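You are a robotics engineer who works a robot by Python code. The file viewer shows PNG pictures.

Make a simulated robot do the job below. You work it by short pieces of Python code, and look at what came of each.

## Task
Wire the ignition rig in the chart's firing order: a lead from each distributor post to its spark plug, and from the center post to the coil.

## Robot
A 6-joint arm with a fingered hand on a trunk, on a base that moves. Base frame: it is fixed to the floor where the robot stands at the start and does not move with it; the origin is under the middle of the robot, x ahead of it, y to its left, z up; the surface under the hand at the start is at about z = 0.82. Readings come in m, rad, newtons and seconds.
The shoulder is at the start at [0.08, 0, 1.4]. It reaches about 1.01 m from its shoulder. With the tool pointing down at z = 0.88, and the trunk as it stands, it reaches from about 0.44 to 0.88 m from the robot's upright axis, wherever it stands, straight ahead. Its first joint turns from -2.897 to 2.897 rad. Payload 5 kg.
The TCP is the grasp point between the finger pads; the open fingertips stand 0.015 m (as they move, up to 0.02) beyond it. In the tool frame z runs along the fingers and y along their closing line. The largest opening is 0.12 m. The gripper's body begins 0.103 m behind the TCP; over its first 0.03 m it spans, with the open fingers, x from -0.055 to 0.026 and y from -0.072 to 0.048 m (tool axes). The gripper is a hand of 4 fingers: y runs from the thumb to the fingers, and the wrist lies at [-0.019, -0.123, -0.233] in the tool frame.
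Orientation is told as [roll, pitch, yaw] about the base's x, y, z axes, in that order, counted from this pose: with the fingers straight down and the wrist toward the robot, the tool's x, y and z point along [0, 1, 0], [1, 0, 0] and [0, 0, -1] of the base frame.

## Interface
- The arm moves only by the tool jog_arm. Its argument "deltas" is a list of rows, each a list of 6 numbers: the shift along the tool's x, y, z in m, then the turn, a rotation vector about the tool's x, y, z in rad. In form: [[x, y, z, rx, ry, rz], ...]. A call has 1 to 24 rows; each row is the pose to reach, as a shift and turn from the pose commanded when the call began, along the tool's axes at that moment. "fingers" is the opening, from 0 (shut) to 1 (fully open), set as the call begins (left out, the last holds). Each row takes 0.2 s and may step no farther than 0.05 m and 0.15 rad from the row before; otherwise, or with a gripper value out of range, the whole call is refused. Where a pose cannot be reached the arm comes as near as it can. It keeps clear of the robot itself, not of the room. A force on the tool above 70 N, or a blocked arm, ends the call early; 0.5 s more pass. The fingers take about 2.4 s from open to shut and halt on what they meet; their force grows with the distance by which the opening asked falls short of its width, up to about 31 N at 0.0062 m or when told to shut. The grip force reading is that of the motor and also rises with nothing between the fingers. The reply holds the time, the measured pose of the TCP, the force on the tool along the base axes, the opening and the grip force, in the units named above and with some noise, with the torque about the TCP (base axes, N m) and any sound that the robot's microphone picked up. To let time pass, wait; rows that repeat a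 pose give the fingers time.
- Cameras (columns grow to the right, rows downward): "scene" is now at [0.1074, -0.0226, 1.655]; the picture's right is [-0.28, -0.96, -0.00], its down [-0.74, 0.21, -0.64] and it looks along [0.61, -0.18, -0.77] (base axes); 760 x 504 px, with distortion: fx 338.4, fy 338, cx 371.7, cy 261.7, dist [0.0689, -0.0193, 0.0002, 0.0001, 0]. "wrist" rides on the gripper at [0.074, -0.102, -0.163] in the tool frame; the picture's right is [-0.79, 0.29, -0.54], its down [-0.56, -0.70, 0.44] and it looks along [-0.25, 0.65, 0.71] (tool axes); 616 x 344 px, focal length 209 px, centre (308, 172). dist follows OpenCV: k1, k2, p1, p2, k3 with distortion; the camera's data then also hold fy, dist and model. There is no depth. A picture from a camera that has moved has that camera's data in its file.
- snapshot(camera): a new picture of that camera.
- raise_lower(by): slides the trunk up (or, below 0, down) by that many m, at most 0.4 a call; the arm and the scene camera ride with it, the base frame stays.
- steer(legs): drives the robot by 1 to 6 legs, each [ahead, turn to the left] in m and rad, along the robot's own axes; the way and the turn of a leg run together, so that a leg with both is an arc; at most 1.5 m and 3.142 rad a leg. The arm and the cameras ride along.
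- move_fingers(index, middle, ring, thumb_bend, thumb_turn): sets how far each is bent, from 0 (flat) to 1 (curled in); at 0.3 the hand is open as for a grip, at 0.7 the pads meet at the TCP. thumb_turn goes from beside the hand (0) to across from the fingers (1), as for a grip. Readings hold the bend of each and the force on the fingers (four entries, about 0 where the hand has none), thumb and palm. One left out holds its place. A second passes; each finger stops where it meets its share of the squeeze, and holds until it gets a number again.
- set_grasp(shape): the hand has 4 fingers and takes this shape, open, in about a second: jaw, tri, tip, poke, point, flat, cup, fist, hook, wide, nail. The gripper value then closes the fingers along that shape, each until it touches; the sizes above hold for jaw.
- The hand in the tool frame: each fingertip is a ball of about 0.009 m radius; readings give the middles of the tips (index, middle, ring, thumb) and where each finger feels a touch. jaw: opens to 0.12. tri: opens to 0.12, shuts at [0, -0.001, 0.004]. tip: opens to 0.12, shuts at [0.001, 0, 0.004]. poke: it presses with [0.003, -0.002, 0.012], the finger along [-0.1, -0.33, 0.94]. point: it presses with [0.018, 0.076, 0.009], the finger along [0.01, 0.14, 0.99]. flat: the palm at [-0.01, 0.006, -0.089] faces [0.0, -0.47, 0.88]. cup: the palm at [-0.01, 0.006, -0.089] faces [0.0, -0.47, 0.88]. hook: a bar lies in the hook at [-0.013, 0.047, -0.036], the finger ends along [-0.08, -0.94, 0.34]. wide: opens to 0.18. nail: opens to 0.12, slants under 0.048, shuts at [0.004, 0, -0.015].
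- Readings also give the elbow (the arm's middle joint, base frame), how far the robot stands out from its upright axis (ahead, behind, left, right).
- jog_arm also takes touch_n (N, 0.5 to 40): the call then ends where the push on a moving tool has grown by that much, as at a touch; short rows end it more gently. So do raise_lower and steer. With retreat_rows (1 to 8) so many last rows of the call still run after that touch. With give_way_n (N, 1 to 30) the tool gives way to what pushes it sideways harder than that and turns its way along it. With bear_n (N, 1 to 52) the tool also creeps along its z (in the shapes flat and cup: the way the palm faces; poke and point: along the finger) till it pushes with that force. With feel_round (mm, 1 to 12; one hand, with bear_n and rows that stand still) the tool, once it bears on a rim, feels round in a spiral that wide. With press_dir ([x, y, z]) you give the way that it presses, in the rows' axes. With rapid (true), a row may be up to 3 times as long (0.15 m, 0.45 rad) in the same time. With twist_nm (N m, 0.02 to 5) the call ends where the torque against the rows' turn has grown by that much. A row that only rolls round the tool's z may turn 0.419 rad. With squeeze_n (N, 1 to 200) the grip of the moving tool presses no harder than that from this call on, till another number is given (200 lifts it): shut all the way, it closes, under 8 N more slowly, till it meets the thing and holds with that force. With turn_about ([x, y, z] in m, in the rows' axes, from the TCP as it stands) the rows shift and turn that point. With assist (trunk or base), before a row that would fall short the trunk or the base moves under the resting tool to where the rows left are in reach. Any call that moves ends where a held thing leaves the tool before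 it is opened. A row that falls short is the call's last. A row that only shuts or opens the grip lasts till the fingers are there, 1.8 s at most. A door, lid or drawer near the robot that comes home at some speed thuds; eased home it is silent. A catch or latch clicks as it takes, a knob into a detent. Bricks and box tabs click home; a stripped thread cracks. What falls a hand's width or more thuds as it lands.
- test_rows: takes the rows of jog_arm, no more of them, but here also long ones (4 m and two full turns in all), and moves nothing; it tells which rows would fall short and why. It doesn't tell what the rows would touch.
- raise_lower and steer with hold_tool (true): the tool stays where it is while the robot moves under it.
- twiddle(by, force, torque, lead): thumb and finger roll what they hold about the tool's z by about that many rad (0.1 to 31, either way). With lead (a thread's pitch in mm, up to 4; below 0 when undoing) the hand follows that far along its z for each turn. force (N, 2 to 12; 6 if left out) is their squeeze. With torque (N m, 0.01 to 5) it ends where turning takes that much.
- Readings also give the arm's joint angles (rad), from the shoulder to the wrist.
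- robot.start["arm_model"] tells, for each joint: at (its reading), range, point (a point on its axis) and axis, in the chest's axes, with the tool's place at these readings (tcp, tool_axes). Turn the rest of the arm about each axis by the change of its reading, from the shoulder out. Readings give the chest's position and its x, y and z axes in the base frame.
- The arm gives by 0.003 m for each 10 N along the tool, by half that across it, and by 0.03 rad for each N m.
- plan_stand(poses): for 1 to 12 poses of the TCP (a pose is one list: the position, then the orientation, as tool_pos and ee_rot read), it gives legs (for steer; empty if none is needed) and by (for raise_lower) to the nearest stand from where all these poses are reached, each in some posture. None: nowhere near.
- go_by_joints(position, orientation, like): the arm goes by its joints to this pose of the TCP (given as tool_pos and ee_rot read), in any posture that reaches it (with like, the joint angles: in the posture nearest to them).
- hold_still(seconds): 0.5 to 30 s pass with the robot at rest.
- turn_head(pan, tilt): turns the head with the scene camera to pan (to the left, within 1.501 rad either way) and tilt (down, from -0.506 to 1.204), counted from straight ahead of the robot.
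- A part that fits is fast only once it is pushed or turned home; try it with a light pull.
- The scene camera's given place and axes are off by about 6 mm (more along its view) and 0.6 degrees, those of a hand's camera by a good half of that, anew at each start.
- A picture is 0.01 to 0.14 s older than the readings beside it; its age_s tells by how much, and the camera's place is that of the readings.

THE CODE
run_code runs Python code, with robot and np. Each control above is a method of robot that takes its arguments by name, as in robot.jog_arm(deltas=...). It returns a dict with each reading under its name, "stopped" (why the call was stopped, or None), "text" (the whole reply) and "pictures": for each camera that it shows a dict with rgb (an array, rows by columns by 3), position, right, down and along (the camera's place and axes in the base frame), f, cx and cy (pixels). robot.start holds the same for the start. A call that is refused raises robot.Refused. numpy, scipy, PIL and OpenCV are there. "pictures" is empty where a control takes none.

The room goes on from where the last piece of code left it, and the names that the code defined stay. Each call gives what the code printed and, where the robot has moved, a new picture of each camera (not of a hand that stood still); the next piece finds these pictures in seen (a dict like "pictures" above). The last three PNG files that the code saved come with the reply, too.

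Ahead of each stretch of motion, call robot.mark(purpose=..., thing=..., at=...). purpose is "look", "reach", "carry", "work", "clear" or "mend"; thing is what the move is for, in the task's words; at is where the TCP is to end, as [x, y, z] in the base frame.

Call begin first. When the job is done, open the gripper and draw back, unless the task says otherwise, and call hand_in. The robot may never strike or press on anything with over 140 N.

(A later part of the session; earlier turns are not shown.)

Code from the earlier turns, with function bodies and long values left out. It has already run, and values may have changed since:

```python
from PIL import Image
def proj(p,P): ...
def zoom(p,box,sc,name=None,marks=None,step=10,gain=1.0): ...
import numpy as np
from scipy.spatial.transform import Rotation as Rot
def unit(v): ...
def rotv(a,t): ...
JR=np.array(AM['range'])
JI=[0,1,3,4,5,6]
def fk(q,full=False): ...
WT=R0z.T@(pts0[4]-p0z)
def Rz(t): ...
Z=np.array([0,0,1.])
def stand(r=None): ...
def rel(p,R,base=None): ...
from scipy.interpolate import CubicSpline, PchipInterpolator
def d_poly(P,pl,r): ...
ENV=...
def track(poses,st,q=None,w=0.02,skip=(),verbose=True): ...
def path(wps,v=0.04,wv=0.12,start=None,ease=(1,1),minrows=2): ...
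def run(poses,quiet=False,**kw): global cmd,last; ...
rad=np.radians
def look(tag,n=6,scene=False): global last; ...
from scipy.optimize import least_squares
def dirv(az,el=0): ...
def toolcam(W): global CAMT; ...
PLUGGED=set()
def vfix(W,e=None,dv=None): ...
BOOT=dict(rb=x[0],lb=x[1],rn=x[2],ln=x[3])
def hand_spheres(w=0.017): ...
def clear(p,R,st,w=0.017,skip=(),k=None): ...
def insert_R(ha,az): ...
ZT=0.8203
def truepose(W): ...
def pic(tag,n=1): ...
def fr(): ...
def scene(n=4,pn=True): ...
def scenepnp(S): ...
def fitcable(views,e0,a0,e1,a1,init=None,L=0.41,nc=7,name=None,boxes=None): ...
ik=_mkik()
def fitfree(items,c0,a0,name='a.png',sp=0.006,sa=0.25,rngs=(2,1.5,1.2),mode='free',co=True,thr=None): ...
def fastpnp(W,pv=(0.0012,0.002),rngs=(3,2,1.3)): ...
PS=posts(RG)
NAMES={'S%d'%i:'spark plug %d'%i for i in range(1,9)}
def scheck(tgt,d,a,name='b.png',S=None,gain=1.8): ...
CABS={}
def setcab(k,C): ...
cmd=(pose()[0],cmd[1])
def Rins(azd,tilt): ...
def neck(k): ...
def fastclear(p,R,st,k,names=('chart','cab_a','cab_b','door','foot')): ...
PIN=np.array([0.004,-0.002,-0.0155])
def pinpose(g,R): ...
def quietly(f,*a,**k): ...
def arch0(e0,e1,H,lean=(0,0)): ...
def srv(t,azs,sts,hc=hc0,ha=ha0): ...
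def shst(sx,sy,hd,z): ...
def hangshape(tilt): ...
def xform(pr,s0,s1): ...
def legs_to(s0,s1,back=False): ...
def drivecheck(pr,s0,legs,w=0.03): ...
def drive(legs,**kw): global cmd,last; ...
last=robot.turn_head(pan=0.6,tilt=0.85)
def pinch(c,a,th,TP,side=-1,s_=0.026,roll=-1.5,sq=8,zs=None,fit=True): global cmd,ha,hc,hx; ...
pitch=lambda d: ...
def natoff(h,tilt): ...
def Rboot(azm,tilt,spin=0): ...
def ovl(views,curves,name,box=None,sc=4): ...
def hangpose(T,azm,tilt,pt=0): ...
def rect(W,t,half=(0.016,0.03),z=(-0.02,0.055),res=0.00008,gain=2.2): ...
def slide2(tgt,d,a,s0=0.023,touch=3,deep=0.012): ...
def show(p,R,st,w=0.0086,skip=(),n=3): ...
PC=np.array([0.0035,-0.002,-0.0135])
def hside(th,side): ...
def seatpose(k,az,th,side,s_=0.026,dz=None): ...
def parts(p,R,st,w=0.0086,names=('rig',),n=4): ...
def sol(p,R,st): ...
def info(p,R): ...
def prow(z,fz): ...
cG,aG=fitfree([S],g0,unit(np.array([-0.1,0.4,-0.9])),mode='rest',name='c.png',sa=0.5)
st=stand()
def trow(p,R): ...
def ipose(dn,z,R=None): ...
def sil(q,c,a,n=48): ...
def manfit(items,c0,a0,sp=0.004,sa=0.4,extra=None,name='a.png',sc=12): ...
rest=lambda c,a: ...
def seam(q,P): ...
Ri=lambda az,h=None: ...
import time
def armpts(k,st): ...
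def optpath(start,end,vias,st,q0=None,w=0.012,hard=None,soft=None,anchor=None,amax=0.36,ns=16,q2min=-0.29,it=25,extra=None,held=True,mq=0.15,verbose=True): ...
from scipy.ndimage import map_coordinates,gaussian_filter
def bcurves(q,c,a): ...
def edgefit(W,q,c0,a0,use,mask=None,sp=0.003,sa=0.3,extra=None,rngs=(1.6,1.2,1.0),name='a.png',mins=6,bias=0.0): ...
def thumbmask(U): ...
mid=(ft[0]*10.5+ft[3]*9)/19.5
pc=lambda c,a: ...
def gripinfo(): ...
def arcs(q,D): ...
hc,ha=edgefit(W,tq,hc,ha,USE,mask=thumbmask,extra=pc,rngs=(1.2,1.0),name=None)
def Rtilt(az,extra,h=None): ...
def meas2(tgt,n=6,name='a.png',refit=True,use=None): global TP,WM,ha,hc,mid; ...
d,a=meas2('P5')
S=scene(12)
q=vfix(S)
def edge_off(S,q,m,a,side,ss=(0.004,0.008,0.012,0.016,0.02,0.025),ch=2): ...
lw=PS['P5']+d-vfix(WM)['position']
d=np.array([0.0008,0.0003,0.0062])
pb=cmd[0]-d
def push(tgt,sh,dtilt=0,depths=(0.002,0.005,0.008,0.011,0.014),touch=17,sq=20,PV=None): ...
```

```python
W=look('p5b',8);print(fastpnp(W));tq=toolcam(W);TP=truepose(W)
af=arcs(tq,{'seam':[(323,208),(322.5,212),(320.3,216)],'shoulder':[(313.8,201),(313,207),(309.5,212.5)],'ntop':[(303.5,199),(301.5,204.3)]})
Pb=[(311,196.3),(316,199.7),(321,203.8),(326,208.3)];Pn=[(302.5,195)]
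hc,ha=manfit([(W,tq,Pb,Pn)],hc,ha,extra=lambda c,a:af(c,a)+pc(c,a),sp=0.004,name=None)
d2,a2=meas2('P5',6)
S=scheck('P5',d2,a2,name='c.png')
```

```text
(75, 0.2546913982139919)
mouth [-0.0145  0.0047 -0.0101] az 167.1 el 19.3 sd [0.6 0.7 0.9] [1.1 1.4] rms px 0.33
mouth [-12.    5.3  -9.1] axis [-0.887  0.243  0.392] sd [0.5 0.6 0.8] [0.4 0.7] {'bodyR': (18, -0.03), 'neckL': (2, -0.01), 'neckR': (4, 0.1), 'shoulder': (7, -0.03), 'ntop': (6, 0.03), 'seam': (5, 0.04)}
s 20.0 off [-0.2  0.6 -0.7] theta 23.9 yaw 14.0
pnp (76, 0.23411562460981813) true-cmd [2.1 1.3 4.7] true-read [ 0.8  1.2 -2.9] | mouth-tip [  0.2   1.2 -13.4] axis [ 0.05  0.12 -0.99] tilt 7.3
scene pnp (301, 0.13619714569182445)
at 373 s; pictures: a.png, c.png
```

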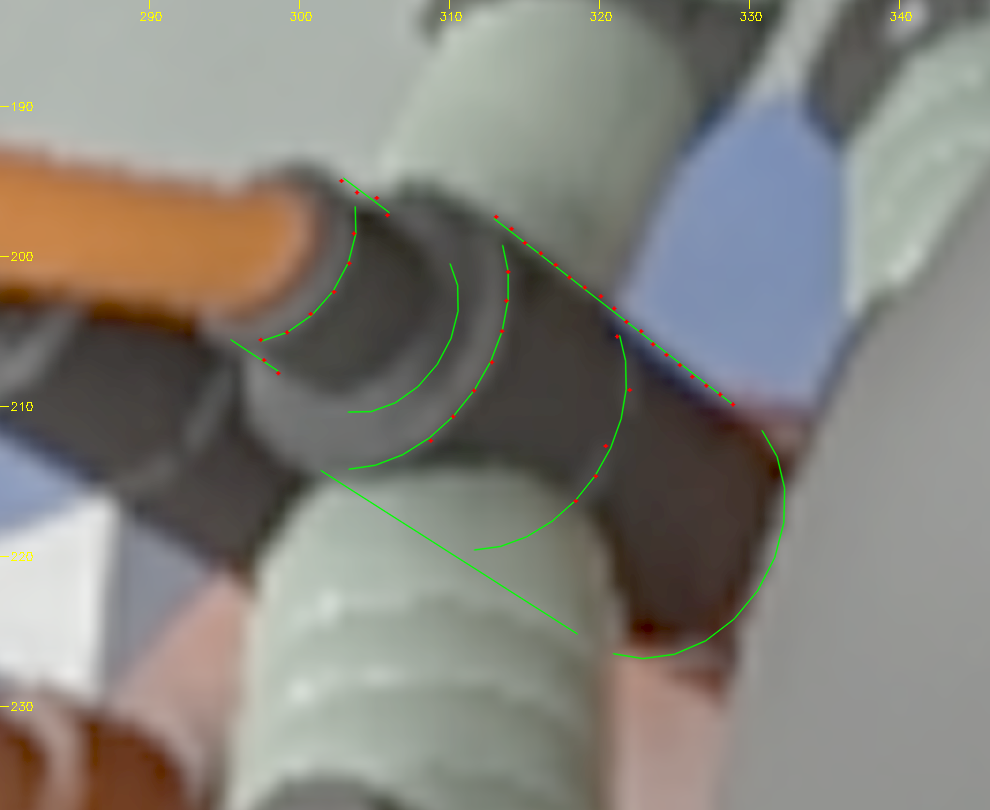

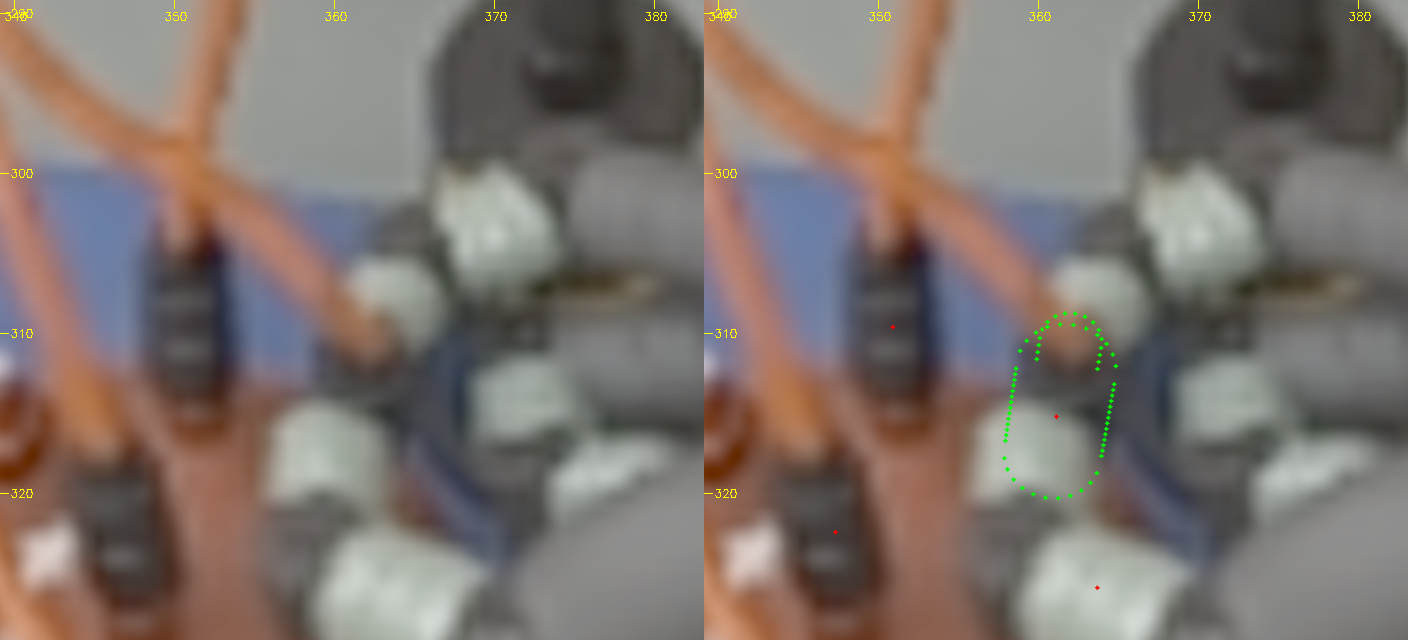

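```python
r=push('P5',[0.0006,0.0042,0],0,depths=(0.0012,0.0025,0.0037),touch=7,sq=24)
d2,a2=meas2('P5',4)
```

```text
t 373.5 stop None pos [0.6402 0.245  0.9757] err [-0.3 -1.4  4.7] [ 0.003 -0.003 -0.001] F [-1.5, -1.0, 9.5] w 0.0092 gf 24.6
   {'touch': [[0.0105, 0.0066, -0.0166], None, None, [0.005, -0.0085, -0.0165]], "joints allow a turn about the tool's z of": [2.269, -0.873], 'heard': 'snap'}
  fingers [20.7, 0.1, 0.1, 0.0, 20.5, 0.0] [0.0115, 0.0114, -0.015] [0.0031, -0.0136, -0.0176] [[0.0105, 0.0066, -0.0166], None, None, [0.005, -0.0085, -0.0165]]
HEARD ['heard: snap']
mouth [-10.7   7.3 -10.9] axis [-0.897  0.323  0.302] sd [0.5 0.6 0.8] [0.3 0.7] {'bodyR': (18, -0.03), 'neckL': (3, 0.61), 'neckR': (4, 0.1), 'shoulder': (8, -0.0), 'ntop': (7, 0.01), 'seam': (7, -0.24)}
s 20.5 off [-0.   0.8 -0.9] theta 18.6 yaw 18.8
pnp (74, 0.3268046716303174) true-cmd [0.3 0.4 6.1] true-read [0.7 1.8 1.4] | mouth-tip [  0.9   1.7 -14.4] axis [ 0.11  0.01 -0.99] tilt 6.3
at 373 s; pictures: scene, wrist, a.png
```

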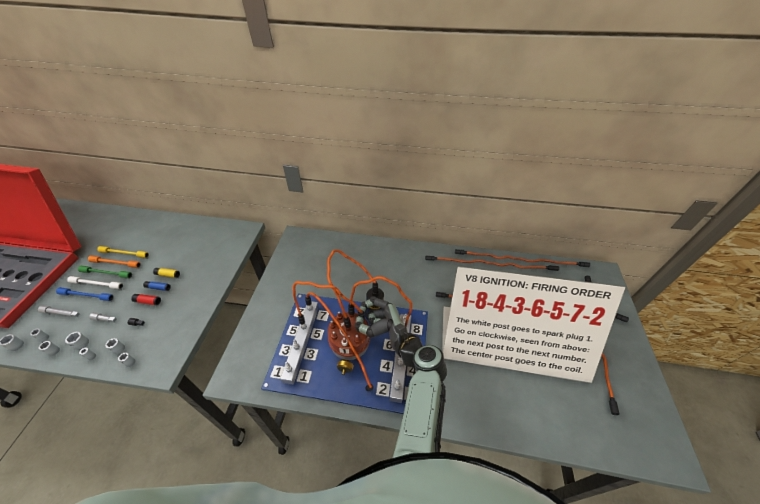

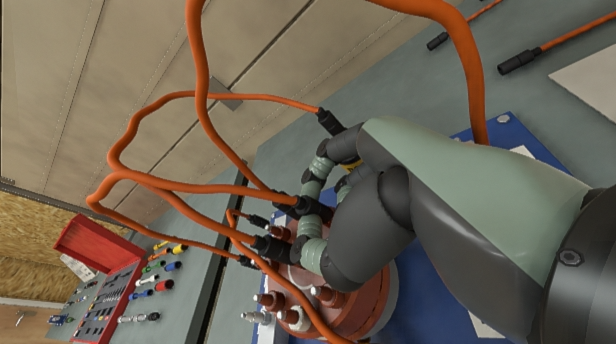

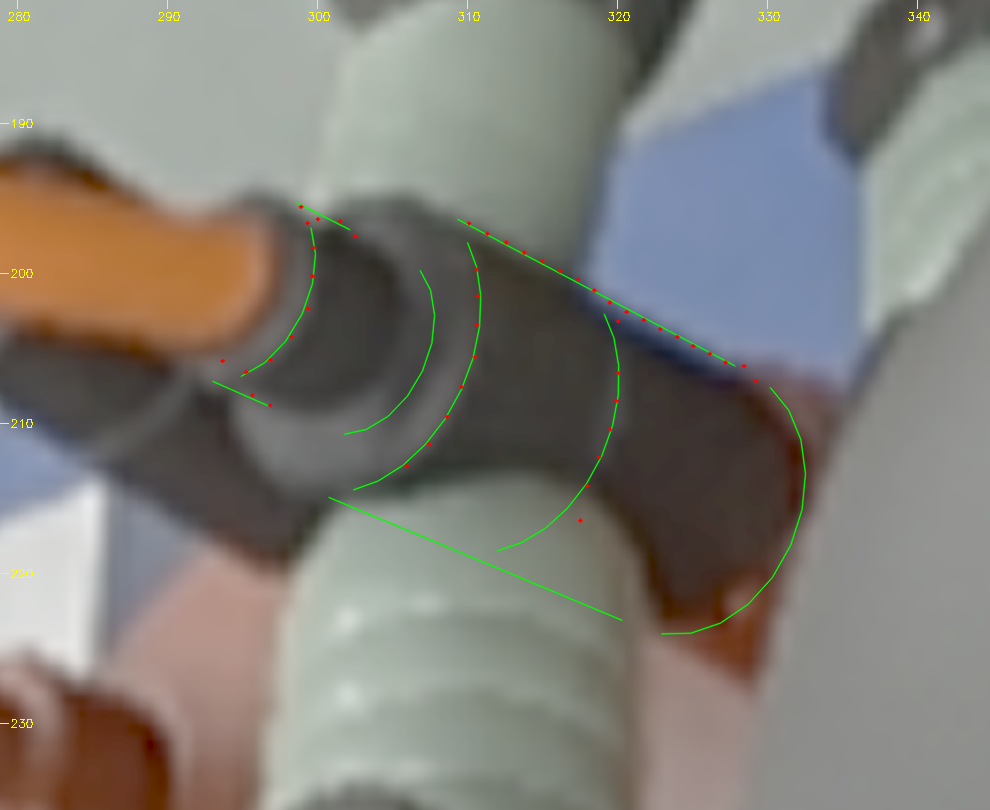

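```python
p0,Rk=cmd;zt=Rk[:,2]
pu=p0+[0.0005,-0.001,0.0075]
e1_=pu-zt*0.02+[0,0,0.004];end=pu-zt*0.045+[-0.02,0.0,0.015]
rows=path([(e1_,Rk),(end,Rk)],v=0.02,start=(pu,Rk))
t=track(rows,st,w=0.025)
PLUGGED.add('P5')
robot.mark(purpose="clear",thing="lead boot on post 5",at=list(map(float,end)))
r=run([(pu,Rk)]*3,fingers=0.2)
r=run(rows)
W=pic('p5done',4);fastpnp(W)
Image.fromarray(rect(W,PS['P5'],z=(-0.035,0.05))).save('a.png')
S=scene(8);scenepnp(S);q=vfix(S)
zoom(S,(280,240,440,420),5.5,'b.png',step=10,gain=1.5);None
```

```text
rows 5 joint margin 0.27 (4, 1) max dq 0.05 end q [-0.21  0.    0.    1.48  1.19 -1.04  0.13] 
 clear [(0.0002, 'cab_b', 'palm', 2), (0.005, 'rig', 'itip', 0), (0.0277, 'cab_a', 'thumb', 0), (0.0404, 'cab_e', 'thumb', 0), (0.0865, 'cab_c', 'thumb', 0), (0.1151, 'board', 'palm', 0)]
t 374.5 stop None pos [0.6416 0.2452 0.9788] err [ 0.6 -0.2  0.3] [ 0.003 -0.001 -0.001] F [0.1, 0.5, 0.0] w 0.0206 gf 0.1
   {'mean force': [-0.26, -1.13, -0.67], "joints allow a turn about the tool's z of": [2.269, -0.873]}
t 375.9 stop None pos [0.618  0.201  1.0072] err [ 0.7 -1.4  0.8] [ 0.002 -0.001 -0.003] F [-0.6, -0.1, -0.1] w 0.0242 gf 0.0
   {"joints allow a turn about the tool's z of": [1.92, -1.222]}
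at 376 s; pictures: scene, wrist, a.png, b.png
```

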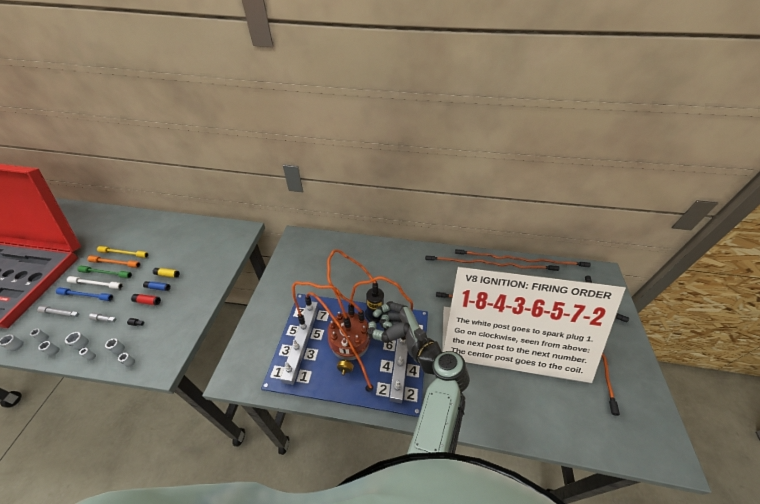

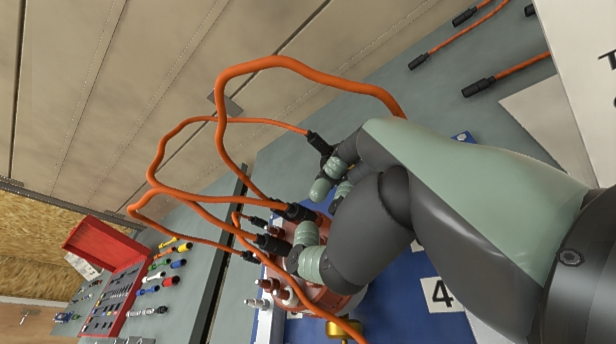

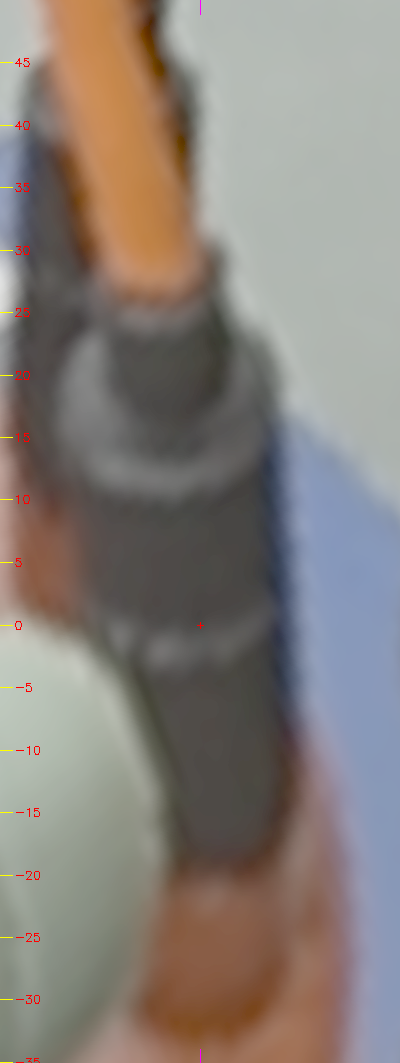

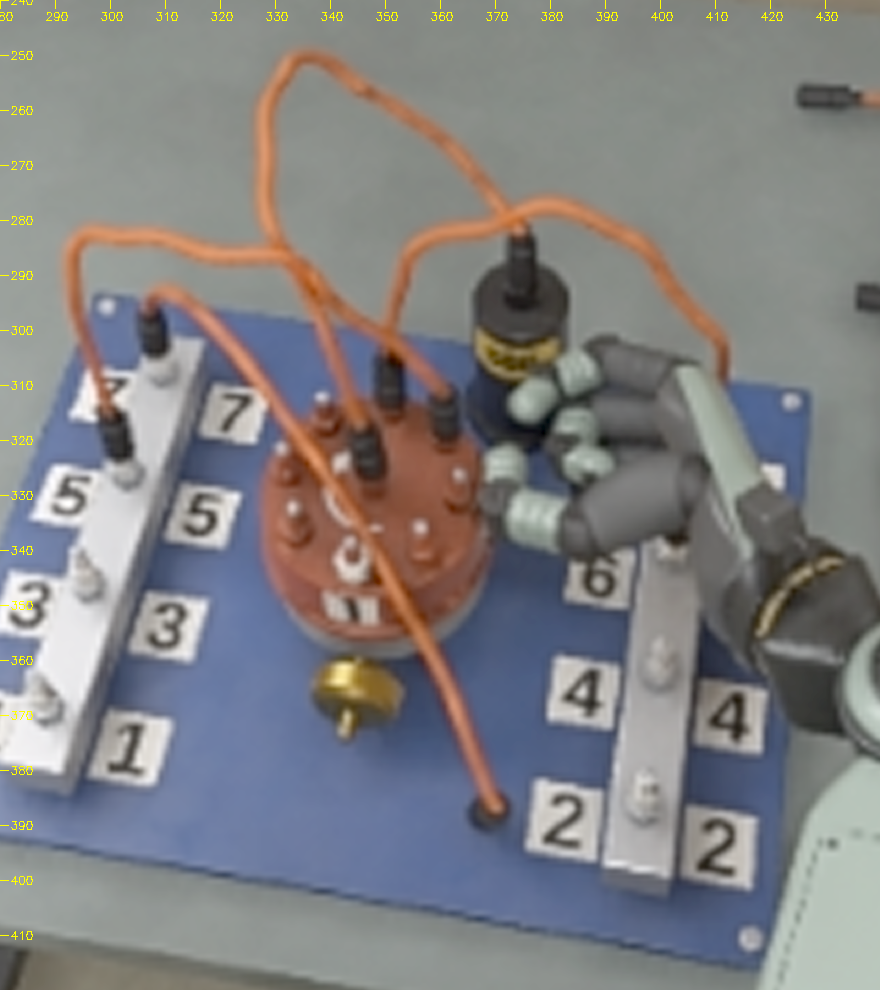

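```python
def nk(k): return PS[k]+[0,0,-0.016+0.0423]
Cc=fitcable([S,W],nk('S5'),-Z,nk('P5'),unit(np.array([0.2,-0.4,-1])),init=arch0(nk('S5'),nk('P5'),0.16,(-0.02,0.03)),name='a.png');setcab('c',Cc)
Ca=fitcable([S,W],nk('C'),-Z,nk('coil'),-Z,init=CABS['a'][[7,15,22,30,37,45,52]]);setcab('a',Ca)
Cb=fitcable([S,W],nk('S6'),-Z,nk('P4'),-Z,init=CABS['b'][[7,15,22,30,37,45,52]]);setcab('b',Cb)
print(np.round(Cc[::6],3))
ZS=0.828;cG,aG=fitfree([S],cG,aG,mode='rest',name='c.png',sa=0.3,co=False);ZS=ZT
ENV.pop('bootG')
def tres(p,R):
    t=robot.test_rows(deltas=[rel(p,R,cmd)])['text'];return t.split('\n')[0][:260]
for az in(-80,-60,-40,-20,0):
    for th in(21,35):
        h=hside(th,-1);R0v=insert_R(h,rad(az));ax=np.cross(-Z,aG);R_=Rot.from_rotvec(unit(ax)*np.arccos(-aG[2])).as_matrix()@R0v
        p=cG-R_@(PC+h*0.026)
        print(az,th,'down %.0f'%np.degrees(np.arcsin(-R_[2,2])),sol(p,R_,st).split('|')[0],parts(p,R_,st,0.028,names=('rig','board','table'),n=3),'wrist',np.round(p+R_@WT,2))
```

```text
[[0.646 0.422 0.934]
 [0.649 0.426 0.977]
 [0.646 0.427 1.019]
 [0.644 0.421 1.06 ]
 [0.643 0.406 1.095]
 [0.636 0.376 1.115]
 [0.631 0.339 1.119]
 [0.632 0.302 1.115]
 [0.633 0.273 1.089]
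 [0.636 0.249 1.044]]
boot mouth [0.5009 0.1877 0.8314] axis [ 0.3397  0.1829 -0.9226] az 28.3 el -67.3 sd [0.2 0.3 6. ] [1.2 1.1] n [31] rms 0.07
-80 21 down 26 [-1.36  0.08  0.88 -1.47 -1.48  1.2 ] m0.35  [('rig:palm', -12), ('rig:index', -10), ('board:thumb', 4)] wrist [0.31 0.34 0.93]
-80 35 down 39 [-1.3  -0.08  1.2  -1.39 -1.28  1.17] m0.19  [('rig:palm', 2), ('rig:index', 2), ('board:thumb', 7)] wrist [0.3  0.3  0.96]
-60 21 down 19 [-1.35 -0.05  0.92 -1.77 -1.3   1.25] m0.22  [('rig:index', -14), ('rig:curl', 1), ('board:thumb', 2)] wrist [0.26 0.28 0.9 ]
-60 35 down 31 [-1.26 -0.2   1.23 -1.69 -1.02  1.21] m0.07  [('rig:index', -7), ('board:thumb', 4), ('rig:palm', 9)] wrist [0.26 0.24 0.94]
-40 21 down 11 [-1.2  -0.15  0.92 -2.26 -1.09  1.42] m0.12  [('rig:index', -16), ('board:thumb', 2), ('table:thumb', 9)] wrist [0.24 0.21 0.88]
-40 35 down 24 [-1.05 -0.29  1.22 -2.28 -0.7   1.47] m-0.02  [('rig:index', -13), ('board:thumb', 4), ('table:thumb', 11)] wrist [0.25 0.18 0.92]
-20 21 down 5 [-0.78 -0.19  0.88 -3.14 -0.98  1.86] m-0.28  [('rig:index', -3), ('board:thumb', 4), ('table:thumb', 9)] wrist [0.25 0.13 0.86]
-20 35 down 19 [-0.63 -0.31  1.19  2.78 -0.63  2.29] m-0.04  [('rig:index', -2), ('board:thumb', 7), ('rig:thumb', 8)] wrist [0.26 0.11 0.91]
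0 21 down 1 [-0.29 -0.13  0.81  2.25 -1.21  2.24] m0.14  [('rig:thumb', 1), ('board:thumb', 4), ('table:thumb', 6)] wrist [0.28 0.05 0.86]
0 35 down 15 [-0.25 -0.24  1.14  1.95 -1.    2.7 ] m0.03  [('rig:thumb', 0), ('rig:index', 8), ('board:thumb', 11)] wrist [0.29 0.04 0.91]
at 376 s; pictures: a.png, c.png
```

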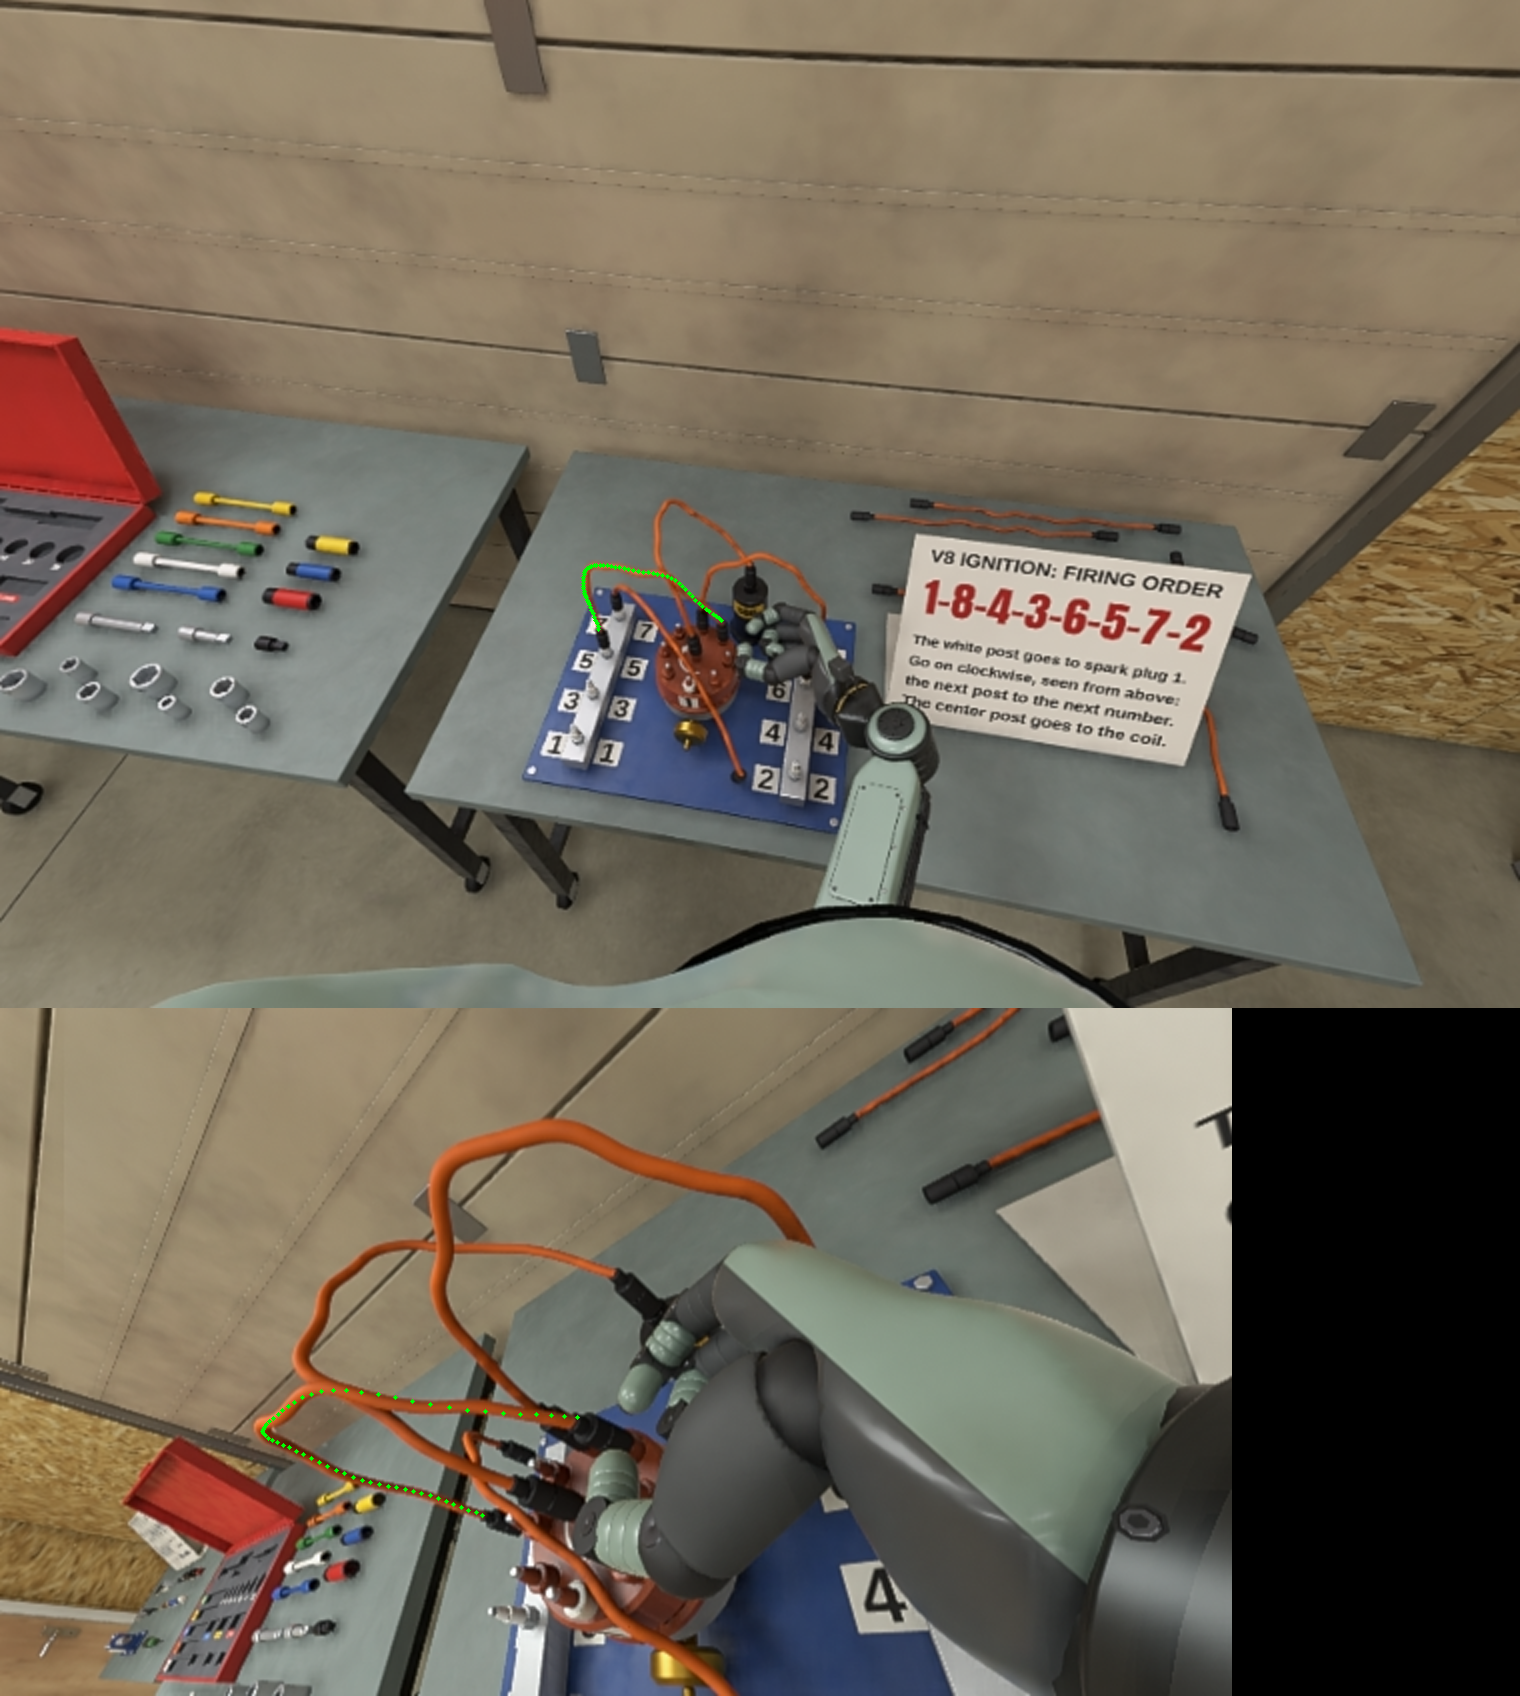

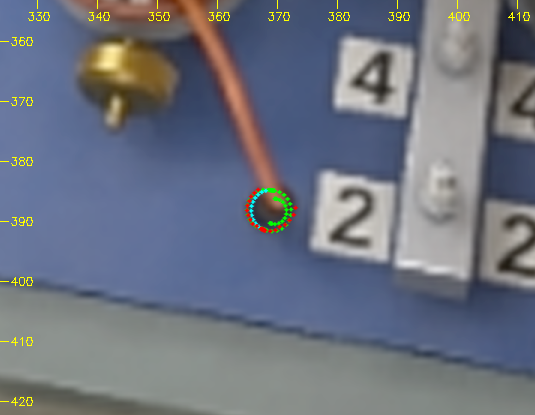

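```python
def upick(az,th,c=None,a=None,s_=0.026,k=1.0):
    c=cG if c is None else c;a=aG if a is None else a
    h=hside(th,-1);R0v=insert_R(h,rad(az));ax=np.cross(-Z,a);R_=Rot.from_rotvec(unit(ax)*np.arccos(-a[2])*k).as_matrix()@R0v
    return c-a*s_-R_@PC,R_
for az in(-14,-8,-2,4):
    for th in(28,35,42):
        p,R_=upick(az,th);print(az,th,'down %.0f'%np.degrees(np.arcsin(-R_[2,2])),sol(p,R_,st).split('|')[0],parts(p,R_,st,0.024,names=('rig','board','table'),n=3))
for az,th in((-8,28),(-8,35),(-2,35),(4,35)):
    print(az,th,tres(*upick(az,th)))
for az in(10,20,30,40,50):
    for th in(21,35):
        p,R_=seatpose('P6',az,th,-1);print('P6',az,th,sol(p,R_,st),parts(p,R_,st,names=('rig','cab_a','cab_b','cab_c'),n=4))
```

```text
-14 28 down 10 [-0.56 -0.25  1.04  2.67 -0.85  2.22] m0.02  [('rig:index', 2), ('rig:thumb', 7), ('board:thumb', 7)]
-14 35 down 17 [-0.5  -0.29  1.18  2.45 -0.72  2.49] m-0.02  [('rig:index', 2), ('rig:thumb', 6), ('board:thumb', 8)]
-14 42 down 24 [-0.44 -0.32  1.29  2.17 -0.65  2.81] m-0.05  [('rig:index', 2), ('rig:thumb', 6), ('board:thumb', 10)]
-8 28 down 9 [-0.42 -0.23  1.02  2.39 -0.94  2.36] m0.04  [('rig:thumb', 4), ('rig:index', 6), ('board:thumb', 8)]
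-8 35 down 16 [-0.38 -0.27  1.16  2.19 -0.84  2.61] m-0.00  [('rig:thumb', 4), ('rig:index', 6), ('board:thumb', 9)]
-8 42 down 23 [-0.34 -0.29  1.27  1.96 -0.78  2.9 ] m-0.02  [('rig:thumb', 4), ('rig:index', 6), ('board:thumb', 11)]
-2 28 down 8 [-0.3  -0.2   1.    2.17 -1.05  2.44] m0.07  [('rig:thumb', 3), ('rig:index', 8), ('board:thumb', 9)]
-2 35 down 15 [-0.28 -0.25  1.14  2.   -0.96  2.68] m0.02  [('rig:thumb', 2), ('rig:index', 9), ('board:thumb', 11)]
-2 42 down 22 [-0.26 -0.27  1.26  1.81 -0.91  2.93] m0.00  [('rig:thumb', 2), ('rig:index', 9), ('board:thumb', 12)]
4 28 down 7 [-0.21 -0.17  0.98  2.   -1.16  2.49] m0.10  [('rig:thumb', 1), ('board:thumb', 10), ('rig:index', 12)]
4 35 down 14 [-0.2  -0.21  1.13  1.85 -1.08  2.71] m0.06  [('rig:thumb', 1), ('rig:index', 12), ('board:thumb', 12)]
4 42 down 21 [-0.2  -0.24  1.24  1.69 -1.03  2.94] m0.03  [('rig:thumb', 0), ('rig:index', 12), ('board:thumb', 14)]
-8 28 would fall short: row 1 (row 1: the arm would meet the robot's body; short by 0.077 m and 1.169 rad; another posture of the arm reaches the last pose; with assist the robot looks for a place from which the rows are in reach)
-8 35 would fall short: row 1 (row 1: the arm would meet the robot's body; short by 0.063 m and 0.925 rad; another posture of the arm reaches the last pose; with assist the robot looks for a place from which the rows are in reach)
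-2 35 would fall short: row 1 (row 1: joint 6 at its end (1 is at the shoulder); short by 0.028 m and 0.401 rad; another posture of the arm reaches the last pose; with assist the robot looks for a place from which the rows are in reach)
4 35 would fall short: row 1 (row 1: joint 6 at its end (1 is at the shoulder); short by 0.027 m and 0.401 rad; another posture of the arm reaches the last pose; with assist the robot looks for a place from which the rows are in reach)
P6 10 21 [-0.4  -0.11  1.64  1.24 -0.91 -2.74] m0.16 | [-0.4  -0.11  1.64 -1.91  0.91  0.4 ] m0.16 [('rig:index', 3), ('rig:itip', 7), ('rig:ttip', 7), ('rig:thumb', 13)]
P6 10 35 [-0.41 -0.05  1.71  0.96 -1.07 -2.34] m0.22 | [-0.41 -0.05  1.71 -2.18  1.07  0.8 ] m0.22 [('rig:index', 3), ('rig:itip', 7), ('rig:ttip', 8), ('rig:curl', 9)]
P6 20 21 [-0.32 -0.04  1.56  1.27 -1.15 -2.83] m0.17 | [-0.32 -0.04  1.56 -1.87  1.15  0.31] m0.23 [('rig:itip', 7), ('rig:ttip', 7), ('rig:index', 9), ('rig:thumb', 13)]
P6 20 35 [-0.36  0.02  1.63  1.04 -1.26 -2.48] m0.29 | [-0.36  0.02  1.63 -2.11  1.26  0.66] m0.29 [('rig:itip', 7), ('rig:ttip', 8), ('rig:index', 8), ('rig:thumb', 13)]
P6 30 21 [-0.28  0.05  1.46  1.29 -1.36 -2.91] m0.09 | [-0.28  0.05  1.46 -1.86  1.36  0.23] m0.32 [('rig:itip', 7), ('rig:ttip', 7), ('rig:index', 8), ('rig:thumb', 13)]
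P6 30 35 [-0.32  0.1   1.53  1.08 -1.43 -2.6 ] m0.37 | [-0.32  0.1   1.53 -2.06  1.43  0.54] m0.37 [('rig:itip', 7), ('rig:ttip', 8), ('rig:index', 10), ('rig:thumb', 13)]
P6 40 21 [-0.26  0.16  1.34  1.28 -1.54 -2.99] m0.01 | [-0.26  0.16  1.34 -1.86  1.54  0.15] m0.43 [('rig:index', 6), ('rig:itip', 7), ('rig:ttip', 7), ('rig:thumb', 13)]
P6 40 35 [-0.31  0.19  1.42  1.1  -1.59 -2.71] m0.29 | [-0.31  0.19  1.42 -2.05  1.59  0.43] m0.42 [('rig:itip', 7), ('rig:ttip', 8), ('rig:index', 8), ('rig:thumb', 13)]
P6 50 21 [-0.25  0.27  1.18  1.26 -1.7  -3.08] m-0.08 | [-0.25  0.27  1.18 -1.88  1.7   0.06] m0.31 [('rig:index', 6), ('rig:itip', 7), ('rig:ttip', 7), ('rig:thumb', 13)]
P6 50 35 [-0.3   0.29  1.29  1.09 -1.73 -2.82] m0.18 | [-0.3   0.29  1.29 -2.05  1.73  0.32] m0.28 [('rig:index', 7), ('rig:itip', 7), ('rig:ttip', 8), ('rig:thumb', 13)]
at 376 s; pictures: scene, wrist
```

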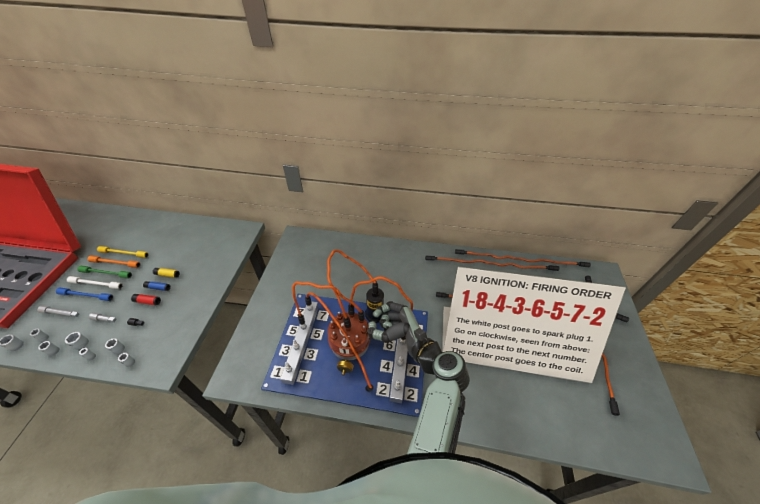

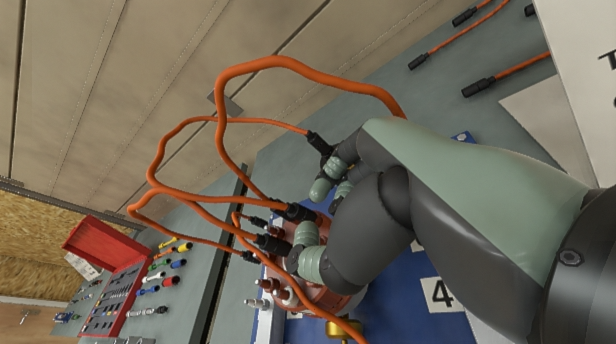

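```python
def fkw(q,st):
    p,R=fk(q);return (Rz(st[2])@p+[st[0],st[1],st[3]],Rz(st[2])@R)
def armq(q,st):
    p,R=fkw(q,st);k=ik(p,R,st,False);return p,R,(armpts(k[0],st) if k else np.tile([0,0,3.,0],(9,1)))
def optj(q0,q1,st,vias=None,nv=2,w=0.024,hard=None,soft=None,ns=16,q2min=-0.27,it=25,held=False,mq=0.12,anchor=None,amax=0.35,extra=None):
    hard=hard or {'rig':0.022,'table':0.025,'board':0.025,'chart':0.035};soft=soft or {}
    HSp,N=hand_spheres(w)
    if held: HSp=np.r_[HSp,[np.r_[hc,0.009],np.r_[hc-ha*0.04,0.006]]]
    V=np.array(vias) if vias is not None else np.array([q0+(q1-q0)*(i+1)/(nv+1) for i in range(nv)]);nv=len(V)
    tt=np.linspace(0,nv+1,ns+2)[1:-1];ends=np.clip(np.minimum(tt,nv+1-tt)/0.7,0.15,1);JJ=np.array(JI)
    def spl(x):
        Vx=V.copy();Vx[:,JJ]+=x.reshape(nv,6)*0.2;return CubicSpline(np.arange(nv+2),np.vstack([q0,Vx,q1]),bc_type='natural')
    g0=fkw(q0,st);g1=fkw(q1,st)
    def res(x):
        qs=spl(x)(tt);r=[];Ps=[];gs=[];Rs=[]
        for q in qs:
            p,R,A=armq(q,st);m=min(min(q[j]-JR[j,0],JR[j,1]-q[j]) for j in JI);r+=[max(0,mq-m)*40,max(0,q2min-q[1])*80]
            Ps.append(np.r_[np.c_[p+HSp[:,:3]@R.T,HSp[:,3]],A]);gs.append(p+R@PIN);Rs.append(R)
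        F=np.array(Ps).reshape(-1,4);gs=np.array(gs)
        for D,wt in((hard,400),(soft,80)):
            for n,m in D.items():
                dd=(ENV[n](F[:,:3])-F[:,3]).reshape(ns,-1).min(1);r+=list(np.maximum(0,m*ends-dd)*wt)
        if anchor is not None: r+=list(np.maximum(0,np.linalg.norm(gs-anchor,axis=1)-amax)*200)
        if extra: r+=list(extra(gs,Rs))
        r+=list((np.diff(np.vstack([q0,qs,q1]),axis=0)*[2,2,0,2,1,1,0.7]).ravel()*1.5)+list(np.diff(np.vstack([g0[0]+g0[1]@PIN,gs,g1[0]+g1[1]@PIN]),axis=0).ravel()*16)
        return np.array(r+list(x*0.03))
    t0=time.time();o=least_squares(res,np.zeros(6*nv),max_nfev=it,jac=lambda x:(lambda r0:np.array([(res(x+np.eye(len(x))[i]*2e-3)-r0)/2e-3 for i in range(len(x))]).T)(res(x)))
    print('cost %.2f in %.0fs'%(o.cost,time.time()-t0));return spl(o.x),nv+1
def jrows(sp,T,st,start=None,end=None,v=0.04,wv=0.12,dq=0.2):
    tt=np.linspace(0,T,200);qs=sp(tt);ps=[fkw(q,st) for q in qs];P=np.array([p for p,R in ps]);Rs=Rot.from_matrix([R for p,R in ps])
    ds=np.maximum(np.maximum(np.linalg.norm(np.diff(P,axis=0),axis=1)/v,(Rs[:-1].inv()*Rs[1:]).magnitude()/wv),np.abs(np.diff(qs,axis=0)).max(1)/dq);sN=np.r_[0,np.cumsum(ds)];n=3
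    while True:
        wg=np.ones(n);wg[:2]=[.35,.7];wg[-2:]=np.minimum(wg[-2:],[.7,.35])
        if wg.sum()>=sN[-1]: break
        n+=1
    ts=np.interp(np.cumsum(wg)/wg.sum()*sN[-1],sN,tt);start=start or cmd;out=[]
    e0=(start[0]-ps[0][0],Rot.from_matrix(start[1]@ps[0][1].T).as_rotvec());e1=(end[0]-ps[-1][0],Rot.from_matrix(end[1]@ps[-1][1].T).as_rotvec()) if end else e0
    for t_ in ts:
        p,R=fkw(sp(t_),st);f=t_/T;out.append((p+e0[0]*(1-f)+e1[0]*f,Rot.from_rotvec(e0[1]*(1-f)+e1[1]*f).as_matrix()@R))
    return out
from scipy.interpolate import CubicSpline
def qsol(p,R,st,sg): return [x[0] for x in ik(p,R,st,False) if np.sign(x[0][5])==sg][0]
pG,RG_=upick(-6,33)
pre=(pG-RG_[:,2]*0.028+[0,0,0.006],RG_)
q0=np.array(last['joint angles']);q1=qsol(*pre,st,1);print(np.round(q1,2))
ENV['bootG']=lambda P,B_=np.array([cG,cG-aG*0.042]):d_poly(P,B_,0.0087)
sp,T=optj(q0,q1,st,nv=3,soft={'cab_e':0.025,'cab_a':0.02,'cab_b':0.02,'bootG':0.025},q2min=-0.33)
rows=jrows(sp,T,st,end=pre)
t=track(rows,st,w=0.024);print(np.round(np.array([p for p,R in rows])[::3],3));print(np.round(np.array(t['qs'])[::3][:,JI],2))
print(robot.test_rows(deltas=[rel(p,R,cmd) for p,R in rows[len(rows)%2::2]][-24:])['text'][:300])
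```

```text
[-0.34 -0.34  0.    1.23 -0.99  0.9  -0.54]
cost 169.41 in 12s
rows 29 joint margin -0.07 (25, 1) max dq 0.20 end q [-0.34 -0.34  0.    1.23 -0.99  0.9  -0.54] 
 clear [(-0.0071, 'rig', 'ttip', 8), (-0.0059, 'bootG', 'itip', 26), (-0.0041, 'cab_e', 'index', 25), (-0.0004, 'cab_b', 'index', 7), (0.0187, 'board', 'thumb', 11), (0.0214, 'table', 'thumb', 13)]
[[ 0.615  0.203  0.998]
 [ 0.603  0.199  0.943]
 [ 0.596  0.161  0.891]
 [ 0.595  0.086  0.858]
 [ 0.587  0.006  0.851]
 [ 0.568 -0.025  0.865]
 [ 0.548  0.021  0.878]
 [ 0.535  0.068  0.886]
 [ 0.516  0.122  0.884]
 [ 0.484  0.177  0.871]]
[[-0.22 -0.    1.49  1.16 -1.03  0.11]
 [-0.28 -0.04  1.51  0.95 -0.92 -0.01]
 [-0.31 -0.08  1.52  0.7  -0.76 -0.11]
 [-0.29 -0.13  1.5   0.44 -0.53 -0.16]
 [-0.23 -0.18  1.47  0.18 -0.23 -0.18]
 [-0.2  -0.25  1.42 -0.08  0.1  -0.19]
 [-0.28 -0.31  1.39 -0.22  0.35 -0.32]
 [-0.32 -0.33  1.34 -0.44  0.54 -0.42]
 [-0.33 -0.34  1.29 -0.71  0.72 -0.48]
 [-0.34 -0.34  1.23 -0.96  0.88 -0.53]]
would fall short: row 9, 10, 11, 12, 13, 14 (row 9: the arm would meet the robot's body; short by 0.01 m and 0.07 rad; no clear posture reaches the last pose from here; it does with the base -0.1 m ahead and 0.0 to the left; it does with the tool turned by [0.052, 0.14, 0.209] rad about the base axe
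at 376 s; pictures: scene, wrist
```

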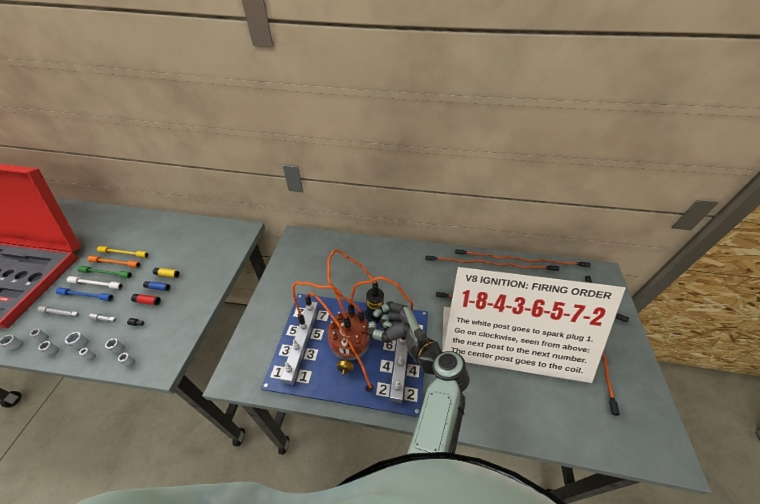

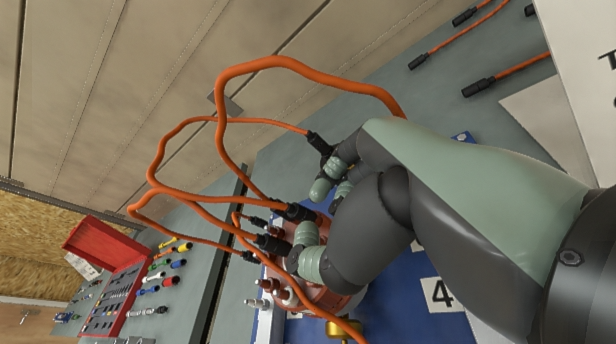

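```python
p0,Rk=cmd
e=(p0+[-0.012,-0.045,0.035],Rk)
rows=path([e],v=0.025)
t=track(rows,st,w=0.024)
hd=dirv(st[2]);print([clear(e[0]-hd*x,Rk,(st[0]-hd[0]*x,st[1]-hd[1]*x,st[2],st[3]),0.024)[:2] for x in(0.03,0.06,0.1)])
robot.mark(purpose="reach",thing="free boot of plug 7's lead",at=list(map(float,pG)))
r=run(rows)
r=drive([[-0.10,0]]);st=stand()
```

```text
rows 5 joint margin 0.26 (3, 1) max dq 0.05 end q [-0.09 -0.01  0.    1.6   1.16 -1.19  0.19] 
 clear [(0.0089, 'cab_b', 'index', 4), (0.0365, 'rig', 'itip', 0), (0.0404, 'cab_c', 'itip', 0), (0.0663, 'cab_a', 'ttip', 0), (0.0818, 'cab_e', 'thumb', 0), (0.1145, 'chart', 'palm', 4)]
[[(0.0386, 'cab_b', 'index'), (0.0797, 'rig', 'itip')], [(0.068, 'cab_b', 'index'), (0.0779, 'rig', 'index')], [(0.0767, 'rig', 'index'), (0.0966, 'cab_e', 'curl')]]
t 377.4 stop None pos [0.6063 0.1582 1.0424] err [1.  0.8 1. ] [ 0.003 -0.001 -0.003] F [0.2, 0.2, -0.4] w 0.0242 gf 0.0
   {"joints allow a turn about the tool's z of": [1.571, -1.396]}
stand [-0.0563  0.1541 -0.4383  1.5557] None
t 379.0 stop None pos [0.5153 0.2008 1.0417] err [ 2.3  0.4 -0.1] [ 0.003 -0.001 -0.002] F [0.1, -0.4, 0.3] w 0.0242 gf 0.0
at 379 s; pictures: scene, wrist
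```

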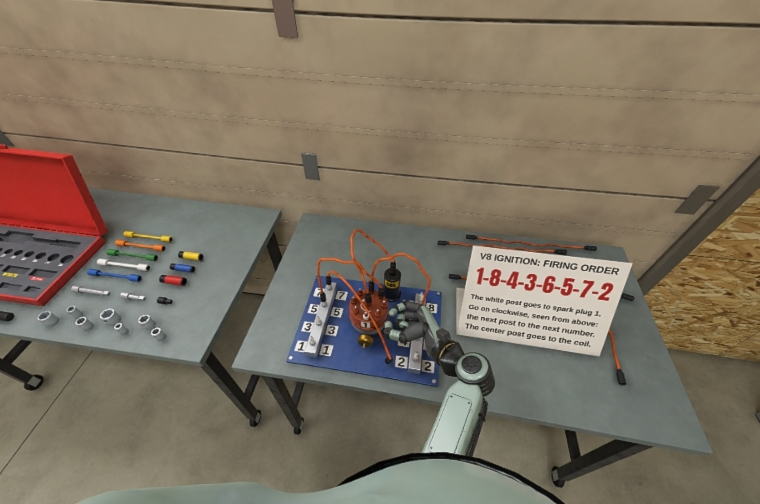

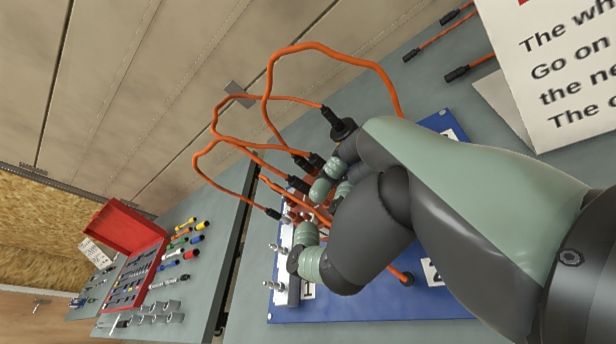

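```python
Sold=S;S=scene(8);print(scenepnp(S));W=look('g2',6);print(fastpnp(W))
ZS=0.828;cG,aG=fitfree([S,W,Sold],cG,aG,mode='rest',name='c.png',sa=0.3,co=False,rngs=(2.5,2,1.5,1.2));ZS=ZT
ENV['bootG']=lambda P,B_=np.array([cG,cG-aG*0.042]):d_poly(P,B_,0.0087)
pG,RG_=upick(-6,33)
pre=(pG-RG_[:,2]*0.032+[0,0,0.006],RG_);pre2=(pG-RG_[:,2]*0.05+[0,0,0.03],RG_)
q0=np.array(last['joint angles']);q1=qsol(*pre2,st,1);print(np.round(q0,2),np.round(q1,2))
def wristvia(g,qw,q_):
    "arm joints that put the pinch at g with wrist joints qw"
    q=q_.copy();q[4:]=qw
    def f(x): q[[0,1,3]]=x;p,R=fkw(q,st);return p+R@PIN-g
    q[[0,1,3]]=least_squares(f,q_[[0,1,3]]).x;return q.copy()
vias=[wristvia(np.array(g),q0[4:]+(q1[4:]-q0[4:])*f,q0) for g,f in(((0.51,0.14,1.02),0.25),((0.50,0.10,0.99),0.5),((0.48,0.12,0.95),0.75))]
print(np.round(vias,2))
sp,T=optj(q0,q1,st,vias=vias,soft={'cab_e':0.025,'cab_a':0.02,'cab_b':0.02,'bootG':0.025},q2min=-0.26)
rows=jrows(sp,T,st,end=pre2)
t=track(rows,st,w=0.024);print(np.round(np.array([p for p,R in rows])[::3],3));print(np.round(np.array(t['qs'])[::3][:,JI],2))
```

```text
(308, 0.13921442537737208)
(102, 0.1835094085024334)
boot mouth [0.5008 0.187  0.831 ] axis [ 0.3044  0.1517 -0.9404] az 26.5 el -70.1 sd [0.3 0.3 6. ] [0.9 0.8] n [43, 0, 31] rms 0.14
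[-0.09 -0.    0.    1.59  1.16 -1.19  0.19] [-0.19 -0.25  0.    1.33 -1.3   0.89 -0.23]
[[-0.24 -0.21  0.    1.87  0.55 -0.67  0.08]
 [-0.36 -0.3   0.    1.77 -0.07 -0.15 -0.02]
 [-0.33 -0.3   0.    1.53 -0.68  0.37 -0.12]]
cost 1.26 in 3s
rows 28 joint margin 0.01 (18, 1) max dq 0.24 end q [-0.19 -0.25  0.    1.33 -1.3   0.89 -0.23] 
 clear [(0.0252, 'cab_e', 'itip', 20), (0.0332, 'bootG', 'ttip', 21), (0.0423, 'rig', 'thumb', 21), (0.0572, 'board', 'thumb', 27), (0.0619, 'table', 'thumb', 27), (0.0941, 'cab_b', 'index', 4)]
[[0.515 0.201 1.035]
 [0.527 0.191 0.997]
 [0.528 0.176 0.968]
 [0.525 0.168 0.95 ]
 [0.52  0.163 0.941]
 [0.512 0.161 0.934]
 [0.5   0.163 0.925]
 [0.488 0.17  0.918]
 [0.473 0.179 0.909]
 [0.459 0.185 0.899]]
[[-0.1  -0.02  1.61  1.13 -1.15  0.19]
 [-0.21 -0.12  1.7   0.89 -0.82  0.23]
 [-0.33 -0.19  1.71  0.59 -0.49  0.25]
 [-0.42 -0.23  1.66  0.29 -0.23  0.24]
 [-0.47 -0.25  1.59  0.13 -0.01  0.08]
 [-0.46 -0.26  1.52 -0.29  0.19  0.17]
 [-0.42 -0.26  1.44 -0.57  0.38  0.09]
 [-0.35 -0.26  1.39 -0.85  0.57 -0.01]
 [-0.26 -0.25  1.35 -1.11  0.76 -0.13]
 [-0.19 -0.25  1.33 -1.3   0.89 -0.23]]
at 379 s; pictures: c.png
```

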